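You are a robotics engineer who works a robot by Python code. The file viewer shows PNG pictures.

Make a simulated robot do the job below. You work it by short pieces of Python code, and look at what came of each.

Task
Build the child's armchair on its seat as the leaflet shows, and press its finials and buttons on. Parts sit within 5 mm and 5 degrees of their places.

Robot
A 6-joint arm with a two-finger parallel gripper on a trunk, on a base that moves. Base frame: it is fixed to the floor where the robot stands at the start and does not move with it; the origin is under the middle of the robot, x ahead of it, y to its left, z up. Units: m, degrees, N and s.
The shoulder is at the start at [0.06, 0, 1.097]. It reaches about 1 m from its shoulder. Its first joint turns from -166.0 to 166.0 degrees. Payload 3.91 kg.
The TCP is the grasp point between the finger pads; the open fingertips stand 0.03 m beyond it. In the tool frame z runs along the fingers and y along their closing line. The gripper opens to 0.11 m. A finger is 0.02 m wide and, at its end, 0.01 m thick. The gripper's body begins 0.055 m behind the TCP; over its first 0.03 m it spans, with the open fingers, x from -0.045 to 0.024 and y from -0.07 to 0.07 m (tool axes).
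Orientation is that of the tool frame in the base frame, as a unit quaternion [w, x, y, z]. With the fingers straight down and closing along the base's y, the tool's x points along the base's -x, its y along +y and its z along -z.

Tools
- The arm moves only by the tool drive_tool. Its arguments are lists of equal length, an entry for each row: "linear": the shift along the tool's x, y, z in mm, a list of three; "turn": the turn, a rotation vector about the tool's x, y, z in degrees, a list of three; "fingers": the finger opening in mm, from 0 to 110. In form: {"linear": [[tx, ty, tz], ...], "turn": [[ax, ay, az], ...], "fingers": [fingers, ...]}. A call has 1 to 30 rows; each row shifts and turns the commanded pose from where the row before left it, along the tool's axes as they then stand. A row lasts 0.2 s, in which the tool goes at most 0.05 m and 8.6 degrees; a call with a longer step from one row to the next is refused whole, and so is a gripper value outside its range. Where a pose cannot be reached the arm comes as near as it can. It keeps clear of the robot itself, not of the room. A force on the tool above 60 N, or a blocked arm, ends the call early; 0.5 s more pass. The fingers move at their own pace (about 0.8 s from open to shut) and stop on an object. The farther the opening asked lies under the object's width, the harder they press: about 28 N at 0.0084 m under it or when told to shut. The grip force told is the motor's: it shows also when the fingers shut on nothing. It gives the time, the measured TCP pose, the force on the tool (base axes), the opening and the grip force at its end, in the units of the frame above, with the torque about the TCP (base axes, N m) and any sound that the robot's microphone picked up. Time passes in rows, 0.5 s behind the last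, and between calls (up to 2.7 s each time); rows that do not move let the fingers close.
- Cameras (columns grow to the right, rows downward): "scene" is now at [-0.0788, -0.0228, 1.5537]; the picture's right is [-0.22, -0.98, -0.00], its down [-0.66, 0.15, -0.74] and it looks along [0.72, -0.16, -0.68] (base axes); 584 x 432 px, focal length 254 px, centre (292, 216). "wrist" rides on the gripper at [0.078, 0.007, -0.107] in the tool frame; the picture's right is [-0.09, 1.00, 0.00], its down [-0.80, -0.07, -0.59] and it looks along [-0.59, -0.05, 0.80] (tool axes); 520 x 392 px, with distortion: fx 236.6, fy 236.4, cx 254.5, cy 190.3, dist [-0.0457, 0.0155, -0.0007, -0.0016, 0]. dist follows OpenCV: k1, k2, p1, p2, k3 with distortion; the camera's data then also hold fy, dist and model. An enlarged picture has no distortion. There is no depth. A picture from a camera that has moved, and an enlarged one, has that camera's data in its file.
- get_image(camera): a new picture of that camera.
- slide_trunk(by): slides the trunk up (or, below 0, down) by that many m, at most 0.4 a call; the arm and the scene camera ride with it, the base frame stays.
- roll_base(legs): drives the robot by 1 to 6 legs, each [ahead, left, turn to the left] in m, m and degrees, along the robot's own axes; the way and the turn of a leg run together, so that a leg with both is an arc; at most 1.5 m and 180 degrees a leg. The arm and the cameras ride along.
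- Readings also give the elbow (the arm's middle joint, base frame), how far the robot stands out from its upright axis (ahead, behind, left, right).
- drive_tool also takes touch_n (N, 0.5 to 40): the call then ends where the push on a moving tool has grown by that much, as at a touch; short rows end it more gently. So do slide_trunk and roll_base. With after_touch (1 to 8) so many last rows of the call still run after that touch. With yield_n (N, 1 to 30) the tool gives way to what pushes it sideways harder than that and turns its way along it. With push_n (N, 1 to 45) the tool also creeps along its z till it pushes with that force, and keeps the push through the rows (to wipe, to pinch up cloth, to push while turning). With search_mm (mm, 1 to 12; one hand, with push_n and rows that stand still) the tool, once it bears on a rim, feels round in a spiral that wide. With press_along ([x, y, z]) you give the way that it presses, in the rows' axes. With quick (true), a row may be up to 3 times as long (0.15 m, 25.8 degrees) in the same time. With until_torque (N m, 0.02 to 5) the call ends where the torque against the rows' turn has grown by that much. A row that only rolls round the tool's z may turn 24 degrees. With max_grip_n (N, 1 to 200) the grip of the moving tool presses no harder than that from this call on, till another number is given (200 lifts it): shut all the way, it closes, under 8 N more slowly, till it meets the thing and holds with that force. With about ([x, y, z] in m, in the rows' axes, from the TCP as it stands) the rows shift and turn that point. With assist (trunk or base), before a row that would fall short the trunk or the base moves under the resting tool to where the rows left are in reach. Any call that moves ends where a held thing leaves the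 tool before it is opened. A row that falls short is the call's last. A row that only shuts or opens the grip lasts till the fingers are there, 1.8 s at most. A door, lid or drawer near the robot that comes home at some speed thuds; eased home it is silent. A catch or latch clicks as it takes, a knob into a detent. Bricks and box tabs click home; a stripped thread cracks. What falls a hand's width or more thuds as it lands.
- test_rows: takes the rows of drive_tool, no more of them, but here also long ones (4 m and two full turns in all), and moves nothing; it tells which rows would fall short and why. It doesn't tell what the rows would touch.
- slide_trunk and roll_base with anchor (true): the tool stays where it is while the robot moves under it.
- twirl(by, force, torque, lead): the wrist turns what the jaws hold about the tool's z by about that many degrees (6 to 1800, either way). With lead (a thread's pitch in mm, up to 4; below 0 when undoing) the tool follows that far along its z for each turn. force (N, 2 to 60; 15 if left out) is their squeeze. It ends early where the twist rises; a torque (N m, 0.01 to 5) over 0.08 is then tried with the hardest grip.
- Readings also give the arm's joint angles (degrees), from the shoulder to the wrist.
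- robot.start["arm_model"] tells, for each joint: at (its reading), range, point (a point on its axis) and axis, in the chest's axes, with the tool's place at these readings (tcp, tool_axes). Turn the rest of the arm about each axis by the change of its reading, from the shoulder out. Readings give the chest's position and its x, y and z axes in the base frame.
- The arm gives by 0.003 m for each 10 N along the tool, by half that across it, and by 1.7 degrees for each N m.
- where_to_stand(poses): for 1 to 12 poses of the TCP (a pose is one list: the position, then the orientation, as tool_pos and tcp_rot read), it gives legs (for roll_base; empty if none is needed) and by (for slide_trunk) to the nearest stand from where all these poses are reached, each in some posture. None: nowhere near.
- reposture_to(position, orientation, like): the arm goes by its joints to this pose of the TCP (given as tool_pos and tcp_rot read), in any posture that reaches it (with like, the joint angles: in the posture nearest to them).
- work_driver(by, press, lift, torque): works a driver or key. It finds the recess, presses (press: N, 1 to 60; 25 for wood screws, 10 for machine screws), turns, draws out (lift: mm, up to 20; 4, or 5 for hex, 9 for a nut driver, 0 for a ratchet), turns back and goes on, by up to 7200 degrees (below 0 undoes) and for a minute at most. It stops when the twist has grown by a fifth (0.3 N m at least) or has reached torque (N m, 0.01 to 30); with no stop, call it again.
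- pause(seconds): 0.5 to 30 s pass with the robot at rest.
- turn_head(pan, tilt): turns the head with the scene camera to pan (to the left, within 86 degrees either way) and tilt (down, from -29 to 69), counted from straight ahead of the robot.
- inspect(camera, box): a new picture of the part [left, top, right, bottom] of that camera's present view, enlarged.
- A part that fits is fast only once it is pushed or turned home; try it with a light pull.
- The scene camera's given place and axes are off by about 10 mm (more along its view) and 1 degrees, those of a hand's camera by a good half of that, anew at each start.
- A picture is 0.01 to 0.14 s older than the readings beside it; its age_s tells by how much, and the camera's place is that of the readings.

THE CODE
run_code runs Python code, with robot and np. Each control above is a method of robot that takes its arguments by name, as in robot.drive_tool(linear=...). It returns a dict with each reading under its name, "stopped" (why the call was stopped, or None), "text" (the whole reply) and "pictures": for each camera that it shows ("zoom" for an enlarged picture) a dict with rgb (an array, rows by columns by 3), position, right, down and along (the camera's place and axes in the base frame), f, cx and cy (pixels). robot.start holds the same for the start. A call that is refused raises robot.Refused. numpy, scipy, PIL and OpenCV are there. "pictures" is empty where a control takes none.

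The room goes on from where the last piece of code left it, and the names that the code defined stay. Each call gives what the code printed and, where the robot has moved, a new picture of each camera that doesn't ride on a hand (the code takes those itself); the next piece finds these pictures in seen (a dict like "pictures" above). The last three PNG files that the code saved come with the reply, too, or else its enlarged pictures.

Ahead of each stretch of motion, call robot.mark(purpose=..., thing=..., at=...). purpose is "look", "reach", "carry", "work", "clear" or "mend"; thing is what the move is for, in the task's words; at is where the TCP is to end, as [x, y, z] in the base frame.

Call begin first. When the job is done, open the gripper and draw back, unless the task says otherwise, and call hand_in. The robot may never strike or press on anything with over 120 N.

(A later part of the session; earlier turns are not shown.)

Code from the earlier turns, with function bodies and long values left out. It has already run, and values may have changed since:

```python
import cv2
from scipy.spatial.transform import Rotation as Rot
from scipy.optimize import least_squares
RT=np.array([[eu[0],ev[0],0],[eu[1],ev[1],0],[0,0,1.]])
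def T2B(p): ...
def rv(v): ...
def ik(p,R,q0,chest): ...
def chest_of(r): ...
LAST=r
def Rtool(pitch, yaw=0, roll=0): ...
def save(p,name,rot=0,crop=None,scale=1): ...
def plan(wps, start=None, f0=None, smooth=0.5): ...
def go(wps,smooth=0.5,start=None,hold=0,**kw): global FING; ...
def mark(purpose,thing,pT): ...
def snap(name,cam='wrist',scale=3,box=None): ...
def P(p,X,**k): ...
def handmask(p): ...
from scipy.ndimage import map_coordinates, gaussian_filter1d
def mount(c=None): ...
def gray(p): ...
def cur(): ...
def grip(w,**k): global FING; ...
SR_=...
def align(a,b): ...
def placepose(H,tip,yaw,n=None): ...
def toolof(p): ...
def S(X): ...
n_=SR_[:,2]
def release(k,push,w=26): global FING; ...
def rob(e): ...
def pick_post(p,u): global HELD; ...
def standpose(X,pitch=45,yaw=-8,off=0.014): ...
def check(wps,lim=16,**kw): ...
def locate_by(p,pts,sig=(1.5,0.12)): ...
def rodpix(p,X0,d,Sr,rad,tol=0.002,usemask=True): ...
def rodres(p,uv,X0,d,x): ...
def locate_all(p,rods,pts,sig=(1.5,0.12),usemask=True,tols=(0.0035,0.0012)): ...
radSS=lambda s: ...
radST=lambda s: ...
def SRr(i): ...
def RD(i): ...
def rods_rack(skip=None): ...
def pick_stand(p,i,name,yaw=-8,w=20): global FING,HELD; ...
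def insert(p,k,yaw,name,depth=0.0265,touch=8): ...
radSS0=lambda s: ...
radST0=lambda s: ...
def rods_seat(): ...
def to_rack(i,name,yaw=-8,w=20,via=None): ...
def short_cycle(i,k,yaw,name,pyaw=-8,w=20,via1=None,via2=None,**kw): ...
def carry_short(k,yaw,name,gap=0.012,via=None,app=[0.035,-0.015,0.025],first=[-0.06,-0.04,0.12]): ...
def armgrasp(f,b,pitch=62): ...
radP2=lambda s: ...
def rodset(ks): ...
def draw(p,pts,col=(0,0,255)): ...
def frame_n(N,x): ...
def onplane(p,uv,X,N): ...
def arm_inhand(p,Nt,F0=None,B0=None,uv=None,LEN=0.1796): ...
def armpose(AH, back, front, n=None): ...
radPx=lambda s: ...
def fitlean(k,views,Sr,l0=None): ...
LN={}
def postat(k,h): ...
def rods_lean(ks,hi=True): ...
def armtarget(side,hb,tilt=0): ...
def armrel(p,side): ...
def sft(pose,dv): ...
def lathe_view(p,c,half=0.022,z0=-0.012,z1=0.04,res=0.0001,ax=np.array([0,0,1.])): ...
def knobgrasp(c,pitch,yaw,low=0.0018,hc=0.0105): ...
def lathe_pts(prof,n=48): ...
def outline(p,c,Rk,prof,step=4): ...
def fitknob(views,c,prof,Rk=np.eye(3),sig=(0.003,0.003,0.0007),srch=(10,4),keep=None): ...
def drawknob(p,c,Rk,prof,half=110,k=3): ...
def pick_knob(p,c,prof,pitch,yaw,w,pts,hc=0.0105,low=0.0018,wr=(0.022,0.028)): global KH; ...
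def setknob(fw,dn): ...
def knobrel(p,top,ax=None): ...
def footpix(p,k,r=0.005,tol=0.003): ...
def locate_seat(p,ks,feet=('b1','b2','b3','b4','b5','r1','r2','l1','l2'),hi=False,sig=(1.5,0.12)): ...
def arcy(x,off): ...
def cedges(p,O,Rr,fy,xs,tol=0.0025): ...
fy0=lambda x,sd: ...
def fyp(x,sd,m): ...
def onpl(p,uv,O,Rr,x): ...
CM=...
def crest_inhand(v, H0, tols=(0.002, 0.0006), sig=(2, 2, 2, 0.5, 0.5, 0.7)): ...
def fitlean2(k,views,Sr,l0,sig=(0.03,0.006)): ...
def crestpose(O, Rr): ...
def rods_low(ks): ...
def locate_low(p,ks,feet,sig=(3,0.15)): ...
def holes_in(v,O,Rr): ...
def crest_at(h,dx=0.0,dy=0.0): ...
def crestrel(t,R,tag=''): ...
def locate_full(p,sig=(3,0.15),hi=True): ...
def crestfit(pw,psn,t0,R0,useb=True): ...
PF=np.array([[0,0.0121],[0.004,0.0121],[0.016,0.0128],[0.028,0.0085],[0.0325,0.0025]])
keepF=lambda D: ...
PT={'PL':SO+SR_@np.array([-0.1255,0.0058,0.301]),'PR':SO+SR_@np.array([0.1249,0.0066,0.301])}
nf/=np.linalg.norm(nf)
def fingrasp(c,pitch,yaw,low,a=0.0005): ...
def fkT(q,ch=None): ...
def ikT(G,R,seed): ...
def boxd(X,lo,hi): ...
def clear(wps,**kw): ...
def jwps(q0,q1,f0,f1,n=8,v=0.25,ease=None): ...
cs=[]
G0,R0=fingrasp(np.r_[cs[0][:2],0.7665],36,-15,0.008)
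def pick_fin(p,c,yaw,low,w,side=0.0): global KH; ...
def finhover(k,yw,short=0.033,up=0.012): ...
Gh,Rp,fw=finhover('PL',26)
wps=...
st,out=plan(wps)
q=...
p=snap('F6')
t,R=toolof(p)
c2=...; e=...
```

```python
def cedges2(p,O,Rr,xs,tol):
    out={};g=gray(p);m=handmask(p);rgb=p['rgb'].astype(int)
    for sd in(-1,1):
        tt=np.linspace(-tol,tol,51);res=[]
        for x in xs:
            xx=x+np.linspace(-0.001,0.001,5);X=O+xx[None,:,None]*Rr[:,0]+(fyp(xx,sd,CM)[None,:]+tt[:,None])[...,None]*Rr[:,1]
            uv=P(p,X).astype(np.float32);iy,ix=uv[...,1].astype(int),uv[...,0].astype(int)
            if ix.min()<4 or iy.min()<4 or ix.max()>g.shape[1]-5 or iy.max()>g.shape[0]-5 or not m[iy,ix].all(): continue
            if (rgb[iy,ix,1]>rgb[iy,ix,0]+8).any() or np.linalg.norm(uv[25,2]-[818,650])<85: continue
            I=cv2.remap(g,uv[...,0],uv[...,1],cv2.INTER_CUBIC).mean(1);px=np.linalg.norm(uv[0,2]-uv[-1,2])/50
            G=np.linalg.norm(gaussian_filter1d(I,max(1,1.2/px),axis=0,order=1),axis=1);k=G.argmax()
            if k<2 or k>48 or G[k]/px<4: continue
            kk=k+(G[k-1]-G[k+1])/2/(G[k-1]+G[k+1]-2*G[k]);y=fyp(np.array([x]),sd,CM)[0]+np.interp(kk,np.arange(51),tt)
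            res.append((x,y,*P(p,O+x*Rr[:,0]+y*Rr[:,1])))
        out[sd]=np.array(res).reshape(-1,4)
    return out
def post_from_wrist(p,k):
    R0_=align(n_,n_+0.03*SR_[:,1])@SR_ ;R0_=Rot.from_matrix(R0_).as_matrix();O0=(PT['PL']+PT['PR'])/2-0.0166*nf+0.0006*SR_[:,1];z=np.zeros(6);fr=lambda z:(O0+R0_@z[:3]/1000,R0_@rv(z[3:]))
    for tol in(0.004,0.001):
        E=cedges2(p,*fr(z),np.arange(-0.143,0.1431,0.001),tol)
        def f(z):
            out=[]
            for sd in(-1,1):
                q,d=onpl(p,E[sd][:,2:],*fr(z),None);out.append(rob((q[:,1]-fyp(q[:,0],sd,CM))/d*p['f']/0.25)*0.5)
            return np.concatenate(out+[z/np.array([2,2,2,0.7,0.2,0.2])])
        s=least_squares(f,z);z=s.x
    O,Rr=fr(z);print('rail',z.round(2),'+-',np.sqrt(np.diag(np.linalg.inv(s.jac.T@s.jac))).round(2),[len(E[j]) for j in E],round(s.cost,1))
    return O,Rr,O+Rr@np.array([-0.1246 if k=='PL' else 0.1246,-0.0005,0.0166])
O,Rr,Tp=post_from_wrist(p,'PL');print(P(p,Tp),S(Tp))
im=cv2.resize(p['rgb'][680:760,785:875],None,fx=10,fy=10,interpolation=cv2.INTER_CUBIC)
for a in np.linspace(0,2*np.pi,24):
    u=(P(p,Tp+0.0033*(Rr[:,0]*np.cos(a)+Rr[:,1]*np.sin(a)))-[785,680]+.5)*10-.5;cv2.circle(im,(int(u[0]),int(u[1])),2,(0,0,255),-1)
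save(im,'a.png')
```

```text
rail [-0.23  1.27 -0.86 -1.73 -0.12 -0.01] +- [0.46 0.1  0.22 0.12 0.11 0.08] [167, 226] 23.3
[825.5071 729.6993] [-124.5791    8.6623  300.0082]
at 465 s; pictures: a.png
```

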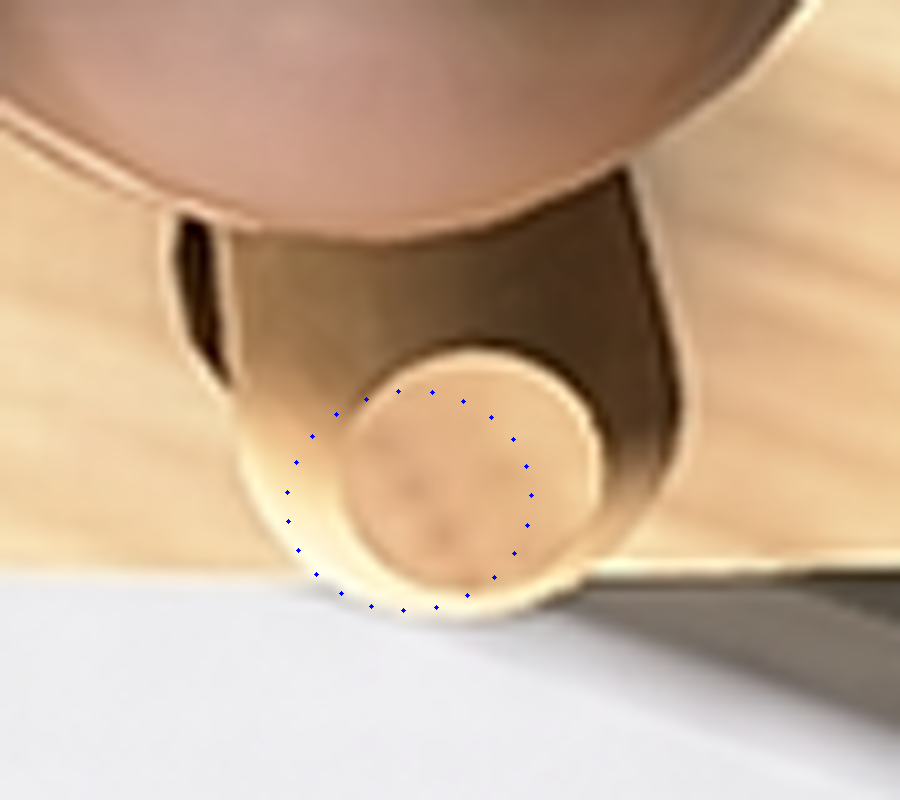

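```python
Tp=onplane(p,np.array([831.75,726.35]),Tp,nf);print(S(Tp))
KH['b']=KH['b']+np.array([0.1,0.1,-0.4])/1000
def finrel(t,R,Tp): print('finial bottom - post top',((t+R@KH['b']-Tp)@SR_*1000).round(2),'lean',np.degrees((R@KH['d']@SR_)[:2]).round(2))
finrel(*toolof(p),Tp)
Ga,Rp=placepose(KH,Tp+0.006*nf,206,nf);Gb_=placepose(KH,Tp-0.024*nf,206,nf)[0]
wps=[(Ga+0.003*nf,Rp,0,0.03),(Ga-0.003*nf,Rp,0,0.015),(Gb_,Rp,0,0.012)]
assert check(wps,start=toolof(p))
mark('work','press the left finial on',Ga-0.022*nf)
r=go(wps,start=toolof(p),smooth=0.2,touch_n=8)
p=snap('F7');finrel(*toolof(p),Tp);save(p,'a.png',crop=(560,400,1100,800),scale=2)
```

```text
[-125.7868    7.1658  300.0381]
finial bottom - post top [ 16.35 -26.95   9.91] lean [-0.25  1.13]
OK rows 22 err 0.0 min [ -9  51   0  22  17  53 159] max [ -8  56   0  30  18  58 161] step [0 1 0 2 0 1 0] end [ -9  55   0  27  18  53 159]
t 469.3 T [0.2169 0.5843 1.2576] pitch 137.8 yaw -154.1 roll -3.3 F [ 0.2  0.2 -0.1] M [ 0.04 -0.03 -0.03] w 0.0245 27.7 STOP: stopped in row 19: the force on the tool changed by as much as was asked; the commanded pose now lies on the row's line, as far along as the tool got
   > heard: snap
   > stopped in row 19: the force on the tool changed by as much as was asked; the commanded pose now lies on the row's line, as far along as the tool got
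finial bottom - post top [ -2.17  -0.92 -12.99] lean [0.06 1.15]
at 469 s; pictures: scene, a.png
```

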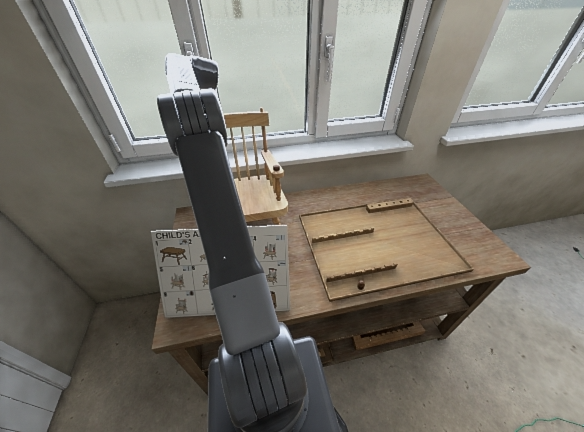

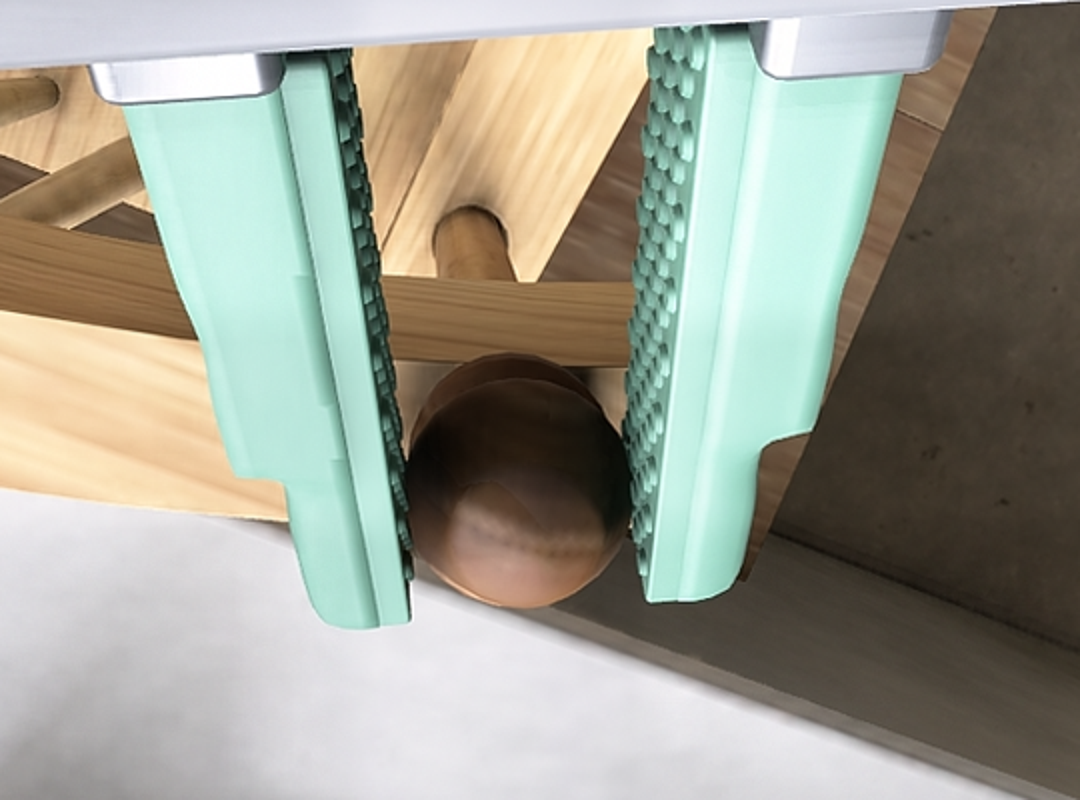

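```python
O2,Rr2,Tp2=post_from_wrist(p,'PL');t,R=toolof(p)
c2,e=fitknob([p],t+R@KH['b'],PF,Rk=align(np.array([0,0,1.]),R@KH['d']),sig=(0.002,0.002,0.0007),srch=(8,3))
print('finial bottom in rail frame',((c2-O2)@Rr2*1000).round(2),((t+R@KH['b']-O2)@Rr2*1000).round(2),e)
```

```text
rail [-2.19  0.38 -1.01 -1.64 -0.08 -0.08] +- [0.46 0.12 0.39 0.25 0.12 0.08] [130, 146] 9.3
finial bottom in rail frame [-125.85   -1.58    4.07] [-126.04   -1.4     3.62] 0.57
at 469 s; pictures: none, as the robot has not moved
```

```python
t,R=cur()
r=go([(t-0.008*nf,R,0,0.012)],smooth=0.0)
p=snap('F8');O2,Rr2,Tp2=post_from_wrist(p,'PL');t,R=toolof(p)
c2,e=fitknob([p],t+R@KH['b'],PF,Rk=align(np.array([0,0,1.]),R@KH['d']),sig=(0.002,0.002,0.0007),srch=(8,3))
print('finial bottom in rail frame',((c2-O2)@Rr2*1000).round(2),((t+R@KH['b']-O2)@Rr2*1000).round(2),e)
save(p,'a.png',crop=(560,400,1100,800),scale=2)
```

```text
t 470.4 T [0.2179 0.5824 1.2571] pitch 138.7 yaw -154.1 roll -3.2 F [-0.6  2.4 12.4] M [ 0.19  0.1  -0.02] w 0.0245 27.8  
rail [-0.87 -0.41 -1.32 -1.3  -0.1   0.19] +- [0.46 0.12 0.37 0.24 0.12 0.08] [128, 145] 7.1
finial bottom in rail frame [-126.22   -1.56    4.17] [-126.44   -1.35    3.52] 0.81
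at 470 s; pictures: scene, a.png
```

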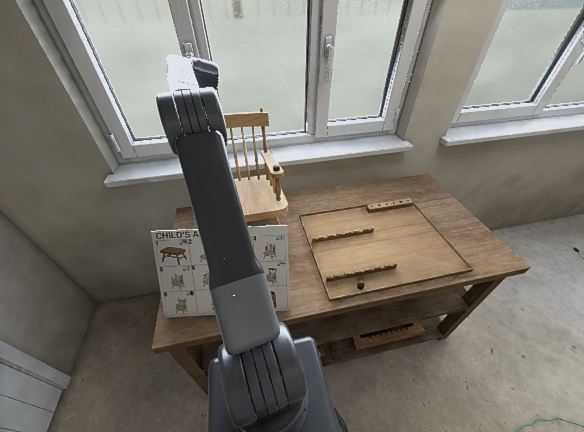

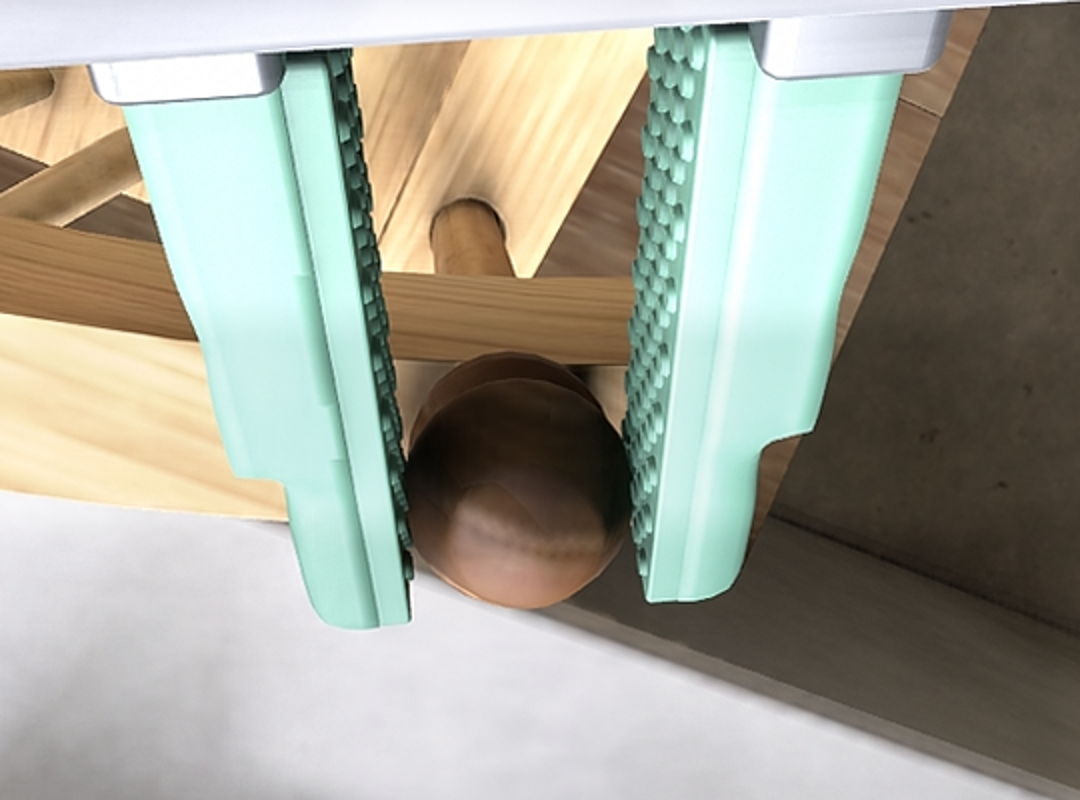

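```python
t,R=cur()
G1,R1=fingrasp(np.r_[cs[1][:2]+[0.001,0],0.7665],36,-12,0.006,a=0.001);H1=G1+[0,0,0.04]
wps=[(t-0.05*R[:,2]+0.012*nf,R,38,0.1),(np.array([0.42,0.35,1.28]),Rtool(41,23,180),38,0.22),(np.array([0.62,0.16,1.16]),Rtool(38,10,180),38,0.22),(np.array([0.69,0.06,0.98]),Rtool(36,-4,180),38,0.2),(H1+[0,0,0.04],R1,38,0.18),(H1,R1,38,0.1)]
clear(wps);assert check(wps,f0=38)
mark('clear','the left finial',wps[0][0]);release(None,0.0045,38)
assert 'pop' not in LAST['text']
mark('reach','the right finial',G1)
r=go(wps)
p=snap('F9');c1,e=fitknob([p],cs[1],PF,sig=(0.003,0.003,0.0005),srch=(14,6,3));print(c1,e);save(p,'a.png',crop=(400,300,1250,950))
pk=snap('S_k',cam='scene',scale=6,box=(170,95,300,240));save(pk,'b.png',crop=(60,30,640,280),scale=2.5)
```

```text
clearance leaflet 0.110 table 0.032 chair 0.006
OK rows 29 err 0.0 min [-9 19  0 27 19 45 16] max [ 73  67   0 102 108  54 159] step [6 5 0 8 6 2 8] end [ 73  67   0  99 108  49  16]
t 471.3 T [0.2167 0.5843 1.2529] pitch 137.5 yaw -154.2 roll -3.5 F [ 0.2  1.  -0.3] M [-0.    0.03 -0.01] w 0.0384 0.1  
   > mean force: [0.44, -0.18, 0.01]
t 478.4 T [0.7065 0.0376 0.8384] pitch 144.2 yaw 168.2 roll 0.0 F [-0.5 -0.9 -0.8] M [-0.02  0.    0.01] w 0.0384 0.0  
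[0.7082 0.0538 0.7673] 0.5
at 478 s; pictures: scene, a.png, b.png
```

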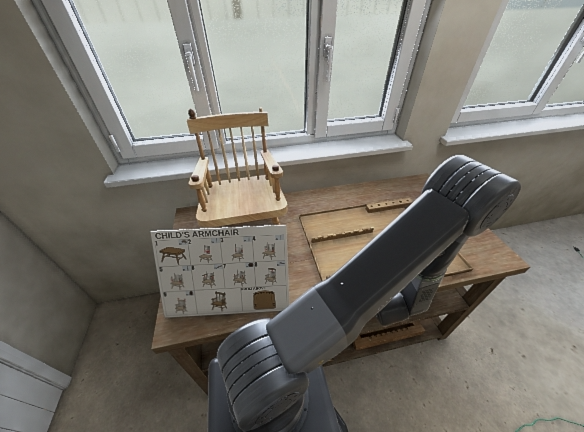

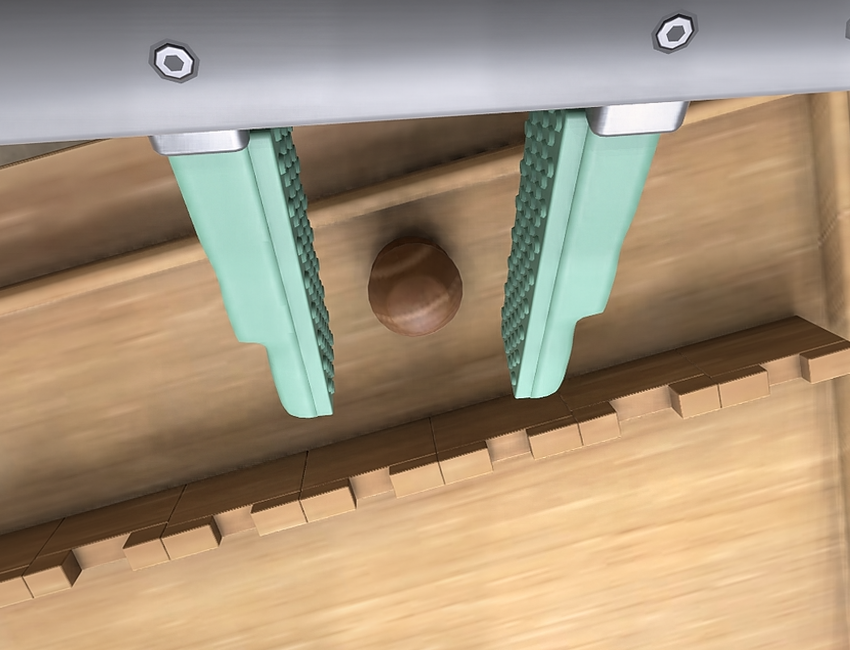

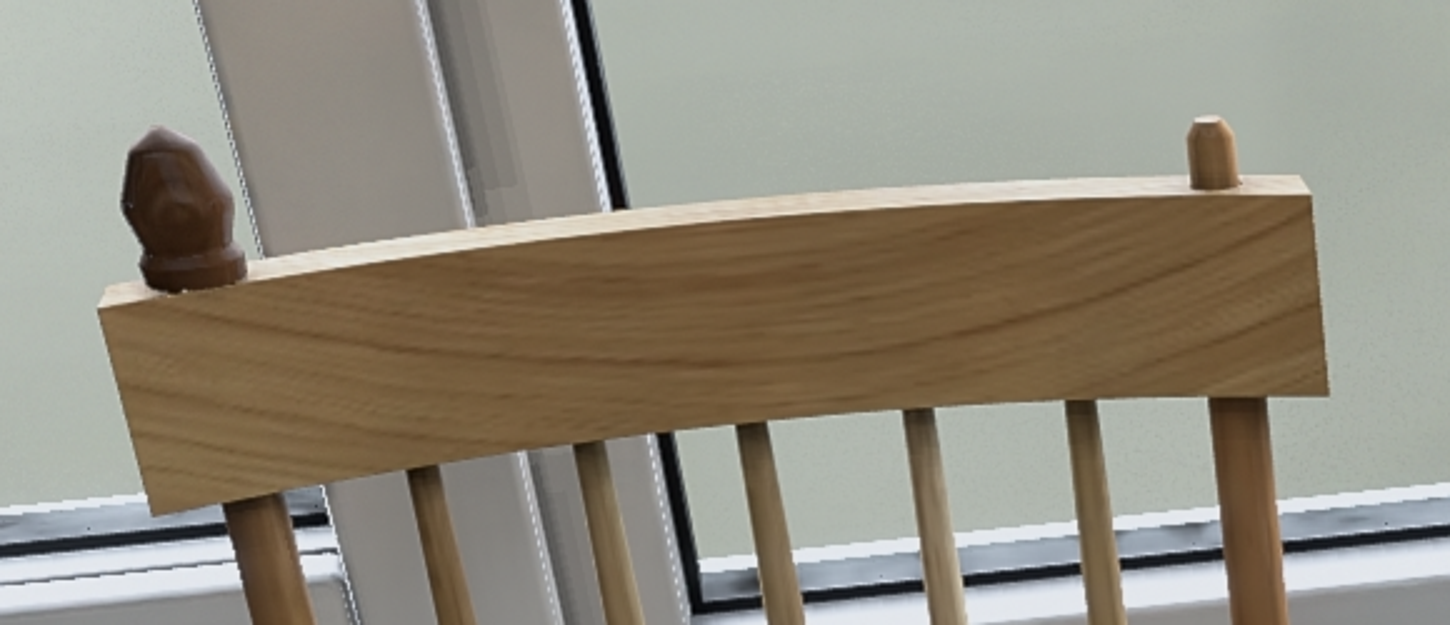

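```python
locate_low(pk,['b1','b2','b3','b4','b5','l1','l2'],['b1','b2','b3','b4','b5','l1','l2'])
LN['PR']=fitlean2('PR',[pk],np.arange(0.302,0.3095,0.001),LN['PR'],sig=(0.03,0.001));PT['PR']=postat('PR',0.301);print(S(PT['PR']))
c,e=fitknob([pk],PT['PL']-0.016*nf,PF,Rk=align(np.array([0,0,1.]),nf),keep=keepF,sig=(0.003,0.0003,0.005),srch=(6,3));print('left finial',S(c),e)
save(drawknob(pk,c,align(np.array([0,0,1.]),nf),PF,half=60,k=6),'c.png')
pick_fin(p,c1,-12,0.006,38)
```

```text
located: rods [10, 10, 10, 10, 10, 10, 8] feet ['b1', 'b2', 'b3', 'b4', 'b5', 'l1', 'l2'] [-1.23  0.06 -0.16 -0.01 -0.    0.06] cost 5.9
PR lean mrad [ 0.  21.5] [7] med 0.23
[124.6195   6.5516 301.2501]
left finial [-124.6492    6.4241  285.1067] 0.3
t 480.9 T [0.7031 0.0373 0.798 ] pitch 144.2 yaw 167.7 roll -0.0 F [-0.1  0.7  0.2] M [ 0.03 -0.01 -0.02] w 0.0384 0.0  
before closing [0.7072 0.0538 0.7677] ring centre in tool [-0.0017  0.0005  0.0221] 0.42
t 481.6 T [0.703  0.0376 0.7985] pitch 144.2 yaw 167.7 roll -0.1 F [ 0.   0.2 -0.9] M [ 0.03 -0.01  0.03] w 0.0243 27.5  
   > mean force: [0.14, -0.01, -0.03]
{'b': array([-0.015 ,  0.0001,  0.0312]), 'd': array([ 0.8103, -0.0008, -0.586 ])} 0.79 contact [-0.0021  0.0001  0.0219] before [-0.0147  0.      0.0315]
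at 482 s; pictures: scene, c.png, a.png, b.png
```

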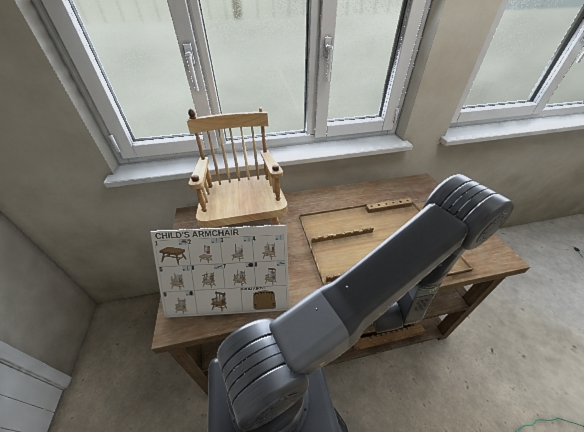

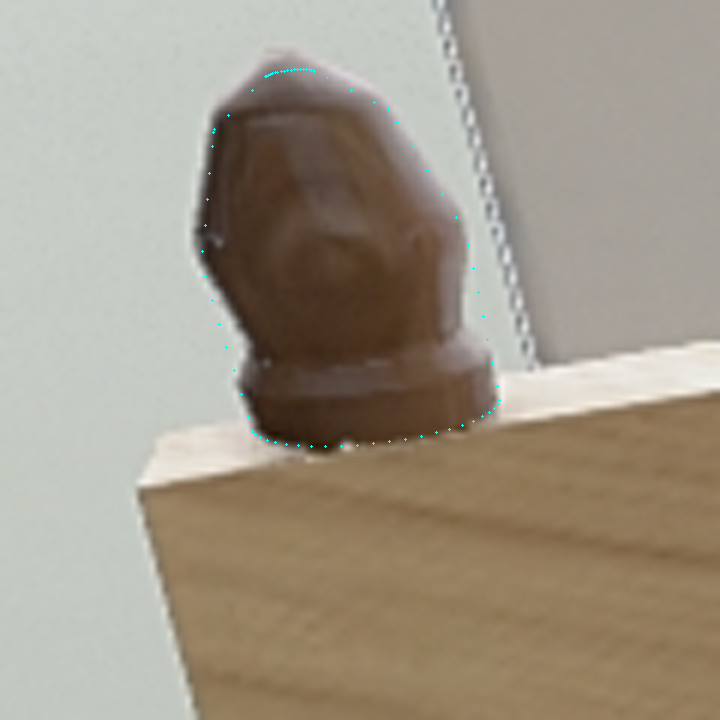

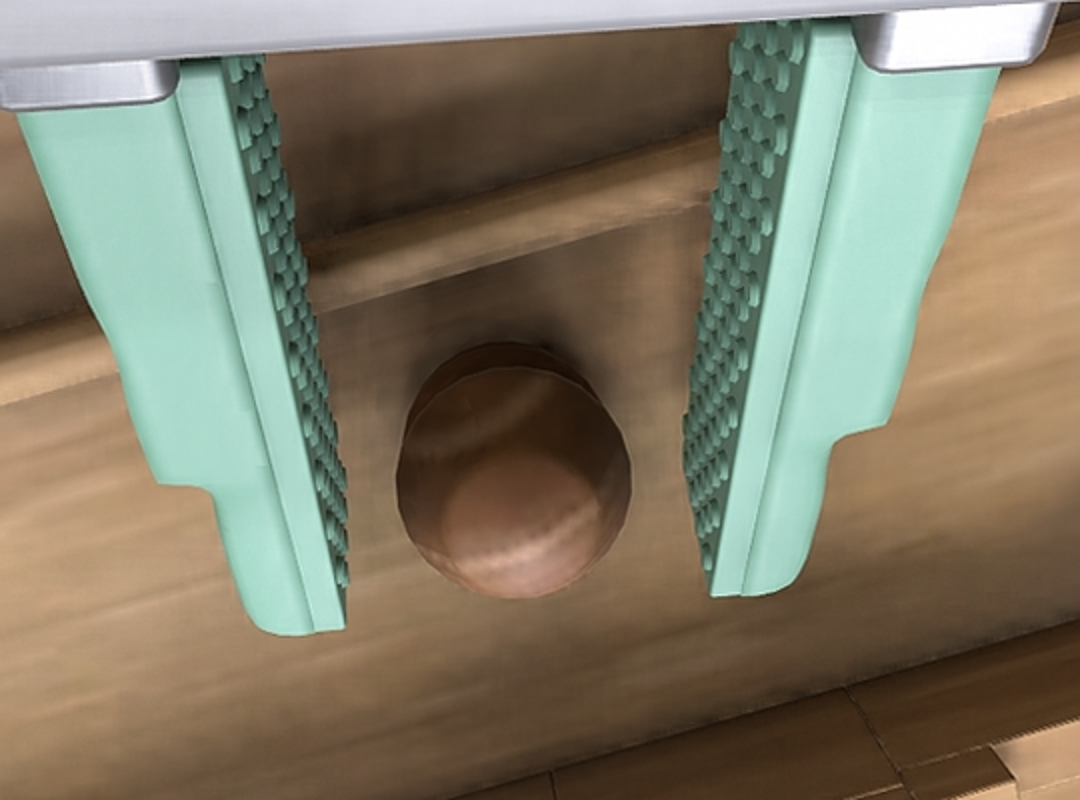

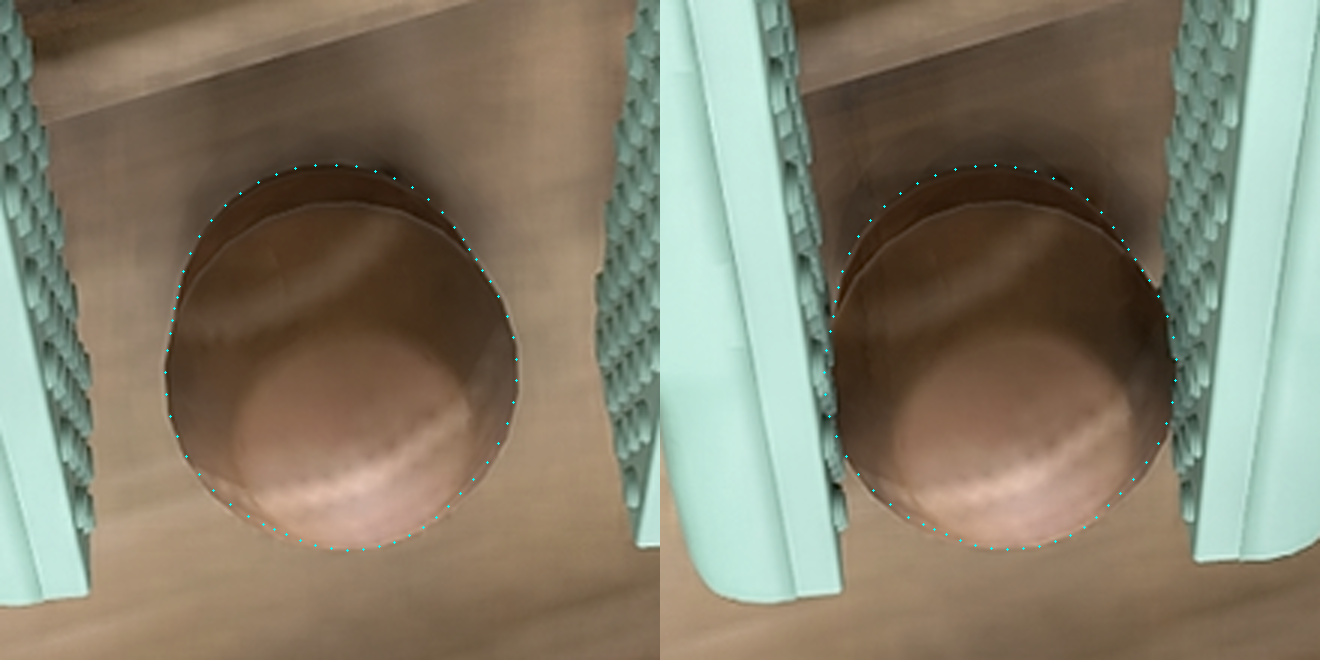

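```python
ray=KH['b']-mount()[0];ray/=np.linalg.norm(ray);KH['b']=KH['b']+0.0022*ray
t,R=cur();Gh,Rp,fw=finhover('PR',10,short=0.033,up=0.012)
wps=[(t+[0,0,0.05],R,0,0.1),(np.array([0.69,0.07,1.0]),Rtool(36,-4,180),0,0.22),(np.array([0.63,0.2,1.18]),Rtool(38,5,180),0,0.22),(np.array([0.53,0.38,1.28]),Rtool(41,10,180),0,0.22),(Gh-0.05*fw+0.008*nf,Rp,0,0.18),(Gh,Rp,0,0.1)]
clear(wps);assert check(wps)
mark('carry','the right finial',placepose(KH,PT['PR']-0.016*nf,190,nf)[0])
r=go(wps)
p=snap('F10');save(p,'a.png')
O,Rr,Tp=post_from_wrist(p,'PR');u0=P(p,Tp);print(u0,S(Tp));x0,y0=(u0-[45,45]).astype(int)
im=cv2.resize(p['rgb'][y0:y0+80,x0:x0+90],None,fx=10,fy=10,interpolation=cv2.INTER_CUBIC);print(x0,y0)
for a in np.linspace(0,2*np.pi,24):
    u=(P(p,Tp+0.0035*(Rr[:,0]*np.cos(a)+Rr[:,1]*np.sin(a)))-[x0,y0]+.5)*10-.5;cv2.circle(im,(int(u[0]),int(u[1])),2,(0,0,255),-1)
save(im,'b.png')
t,R=toolof(p);b0=KH['b']-0.0022*ray;c2,e=fitknob([p],t+R@b0,PF,Rk=align(np.array([0,0,1.]),R@KH['d']),sig=(0.002,0.002,0.0007),srch=(8,3));print(((c2-t)@R-b0)*1000,e)
```

```text
clearance leaflet 0.118 table 0.000 chair 0.034
OK rows 26 err 0.0 min [ 8 23  0 29 17 41 12] max [ 74  73   0 102 111  56 158] step [ 5  7  0  6  6  2 10] end [  8  51   0  29  17  56 158]
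t 488.1 T [0.4688 0.5536 1.2838] pitch 137.1 yaw -169.9 roll -1.2 F [ 0.5 -0.4  0. ] M [-0.03 -0.02  0.  ] w 0.0241 28.3  
rail [-0.79  0.97 -1.56 -1.2   0.18  0.15] +- [0.49 0.11 0.22 0.11 0.08 0.09] [217, 268] 34.9
[818.3018 733.9608] [123.8859   8.5049 299.1669]
773 688
[0.0117 0.0465 0.0227] 0.35
at 488 s; pictures: scene, a.png, b.png
```

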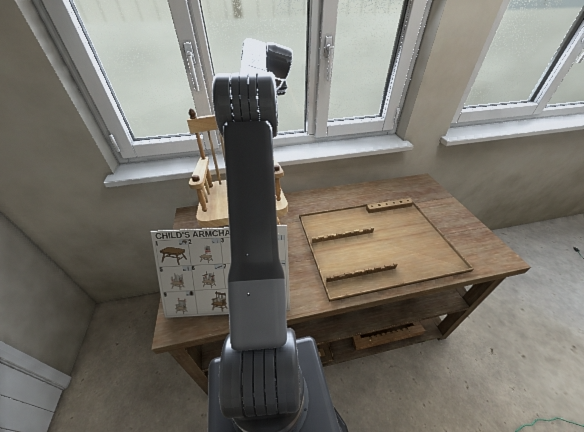

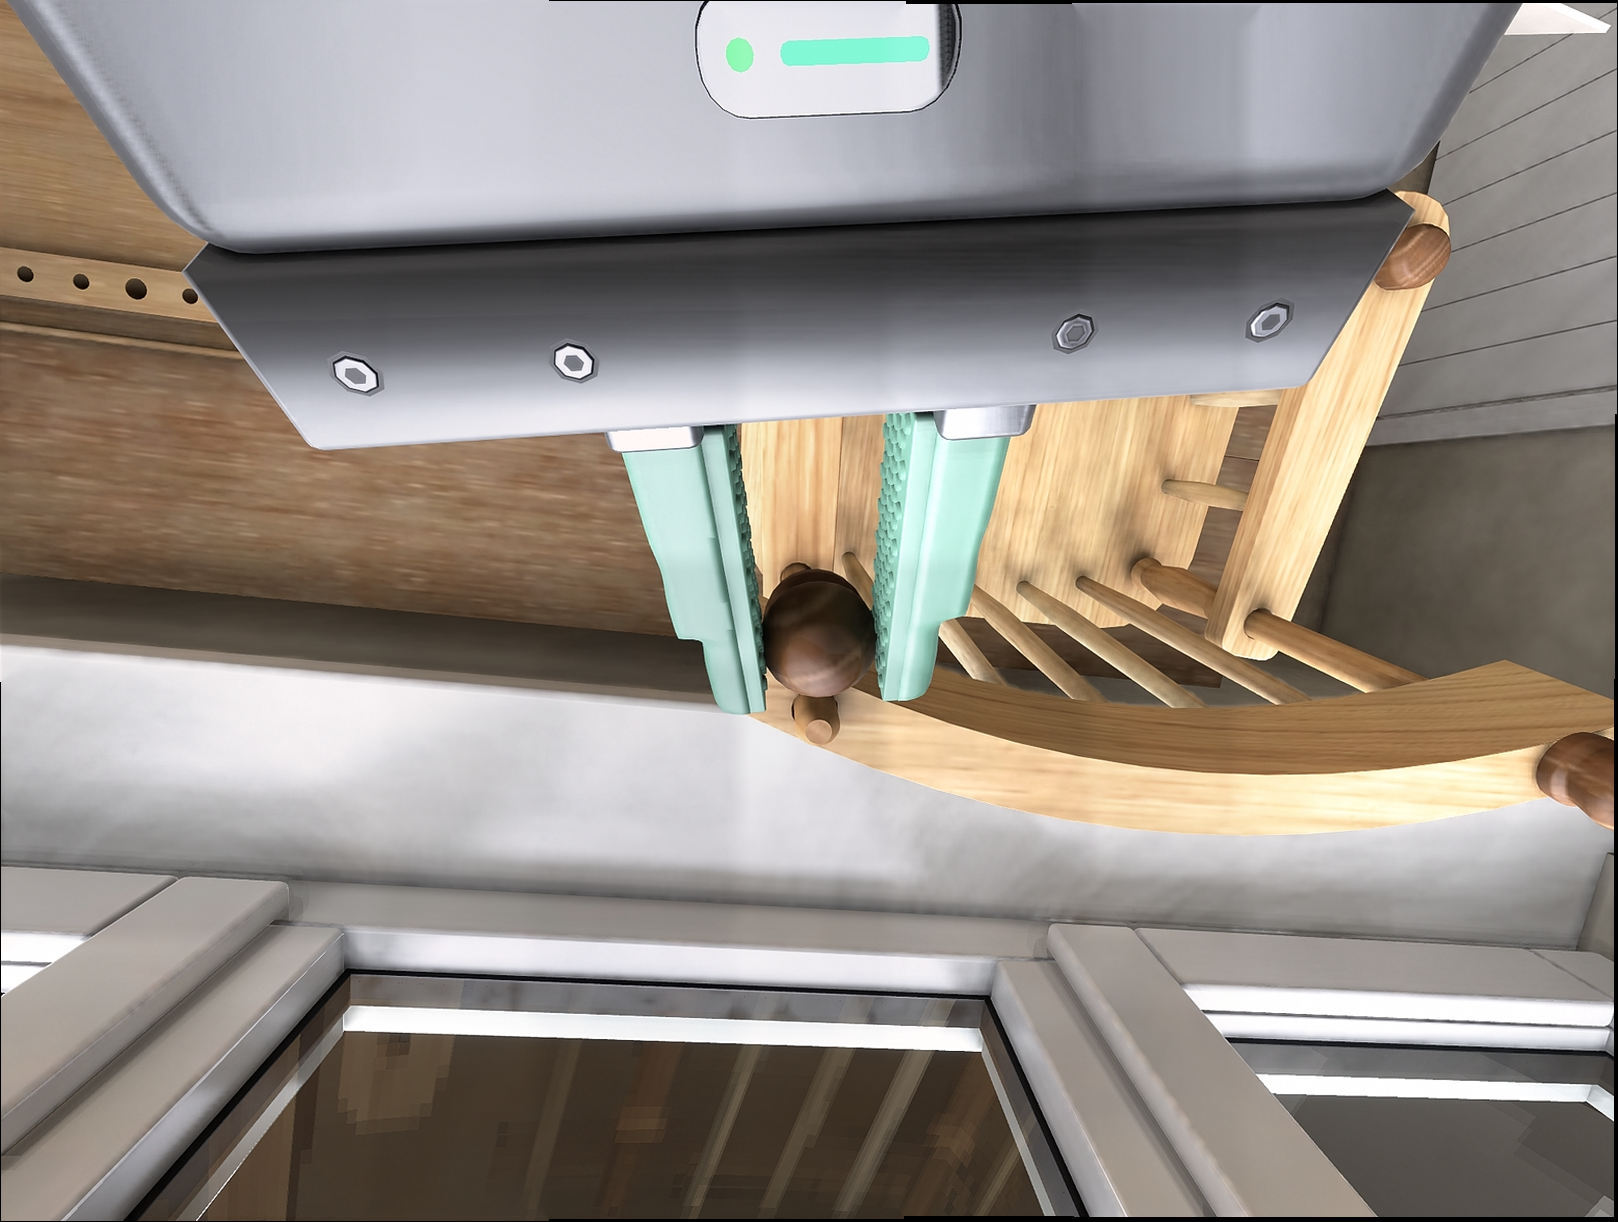

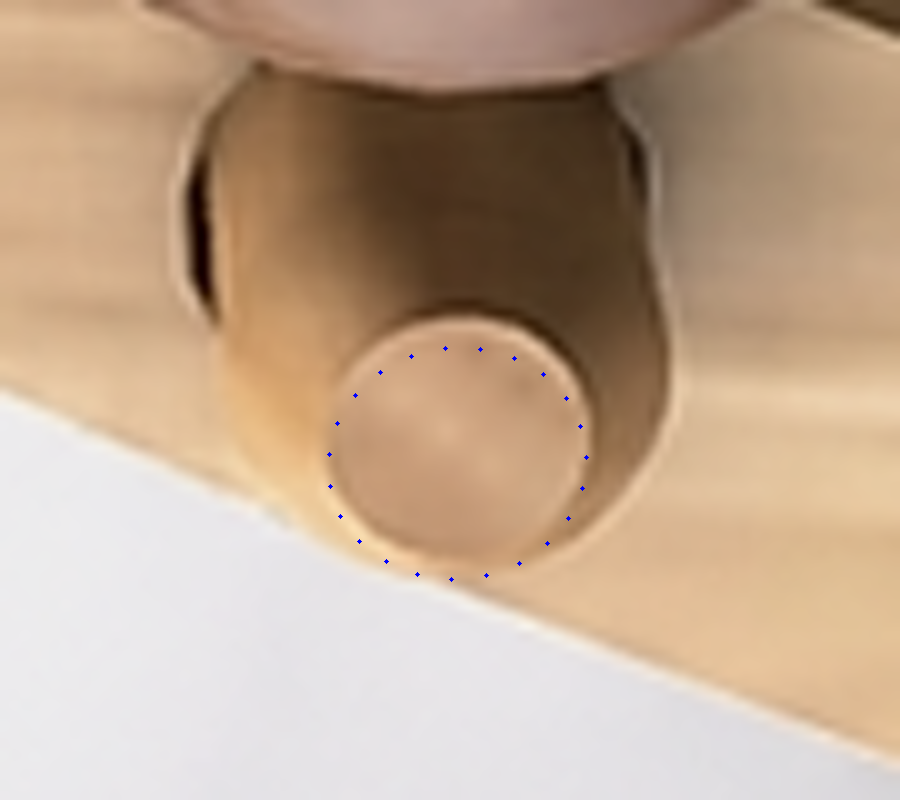

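```python
Tp=onplane(p,np.array([818.65,731.15]),Tp,nf);print(S(Tp));finrel(*toolof(p),Tp)
Ga,Rp=placepose(KH,Tp+0.006*nf,190,nf);Gb_=placepose(KH,Tp-0.024*nf,190,nf)[0]
wps=[(Ga+0.002*nf,Rp,0,0.03),(Ga-0.003*nf,Rp,0,0.015),(Gb_,Rp,0,0.012)]
assert check(wps,start=toolof(p))
mark('work','press the right finial on',Ga-0.022*nf)
r=go(wps,start=toolof(p),smooth=0.2,touch_n=8);finrel(*cur(),Tp)
if 'snap' in r['text']:
    t,R=cur();r=go([(t-0.007*nf,R,0,0.012)],smooth=0.0)
p=snap('F11');O2,Rr2,Tp2=post_from_wrist(p,'PR');t,R=toolof(p);print('finial bottom in rail frame',((t+R@KH['b']-O2)@Rr2*1000).round(2));save(p,'a.png',crop=(560,400,1100,800),scale=2)
```

```text
[123.8855   7.6661 299.1837]
finial bottom - post top [  5.67 -34.38  11.12] lean [-0.14  1.24]
OK rows 22 err 0.0 min [  8  50   0  21  16  53 158] max [  8  56   0  30  18  58 160] step [0 1 0 2 0 1 0] end [  8  56   0  27  17  53 158]
t 492.6 T [0.4606 0.586  1.2558] pitch 137.4 yaw -170.5 roll -1.3 F [-0.5  0.5  3. ] M [ 0.08 -0.04 -0.03] w 0.0241 28.2 STOP: stopped in row 19: the force on the tool changed by as much as was asked; the commanded pose now lies on the row's line, as far along as the tool got
   > heard: snap
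   > stopped in row 19: the force on the tool changed by as much as was asked; the commanded pose now lies on the row's line, as far along as the tool got
finial bottom - post top [ -2.49   0.87 -13.36] lean [0.07 1.05]
t 493.5 T [0.4618 0.5851 1.2562] pitch 138.0 yaw -170.5 roll -1.3 F [-0.7  1.2 11.7] M [0.16 0.04 0.  ] w 0.0241 27.9  
rail [-2.69  1.56 -0.38 -1.17  0.39  0.13] +- [0.46 0.11 0.3  0.17 0.09 0.08] [188, 196] 25.3
finial bottom in rail frame [125.16  -0.95   3.02]
at 494 s; pictures: scene, a.png
```

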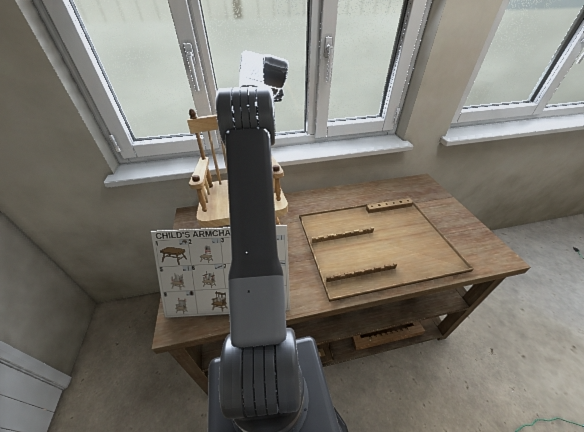

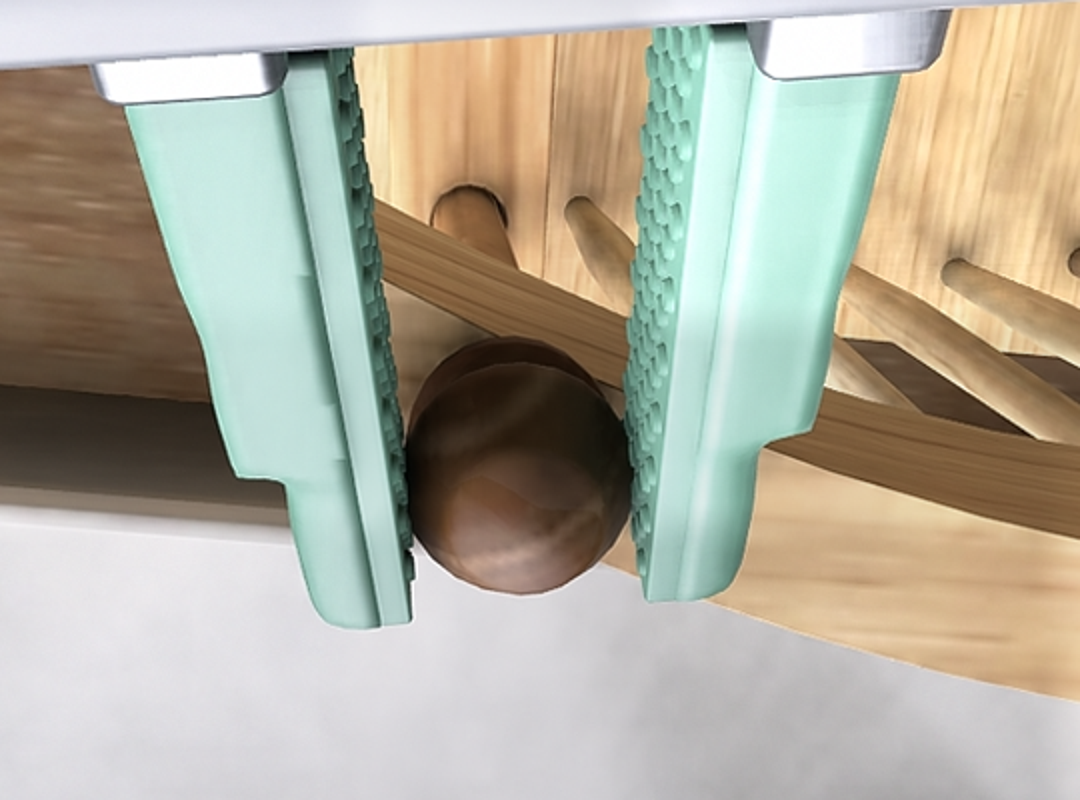

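```python
t,R=cur()
wps=[(t-0.05*R[:,2]+0.012*nf,R,38,0.1),(np.array([0.55,0.38,1.29]),Rtool(41,9,180),50,0.2),(np.array([0.68,0.2,1.22]),Rtool(39,2,180),60,0.2)]
clear(wps);assert check(wps,f0=38)
mark('clear','the right finial',wps[-1][0]);release(None,0.0045,38)
print('pop' in LAST['text'])
r=go(wps)
pm=snap('S_m',cam='scene',scale=6,box=(170,90,300,250));save(pm,'a.png',scale=1.5)
pl=snap('S_l',cam='scene',scale=6,box=(140,215,300,325));save(pl,'b.png',scale=1.5)
```

```text
clearance leaflet 0.226 table 0.413 chair 0.006
OK rows 16 err 0.0 min [  7  23   0  26  17  45 107] max [ 45  55   0  82  51  54 159] step [4 4 0 8 4 2 6] end [ 45  23   0  82  51  48 107]
t 494.6 T [0.4621 0.5853 1.2525] pitch 137.3 yaw -170.4 roll -1.5 F [-0.3 -0.   0.1] M [-0.01  0.01 -0.04] w 0.038 0.1  
   > mean force: [-0.34, -0.15, 0.11]
False
t 499.0 T [0.6806 0.2008 1.2216] pitch 141.0 yaw -177.7 roll 0.3 F [ 0.4  0.7 -0.1] M [ 0.01  0.01 -0.01] w 0.0591 0.1
at 499 s; pictures: scene, a.png, b.png
```

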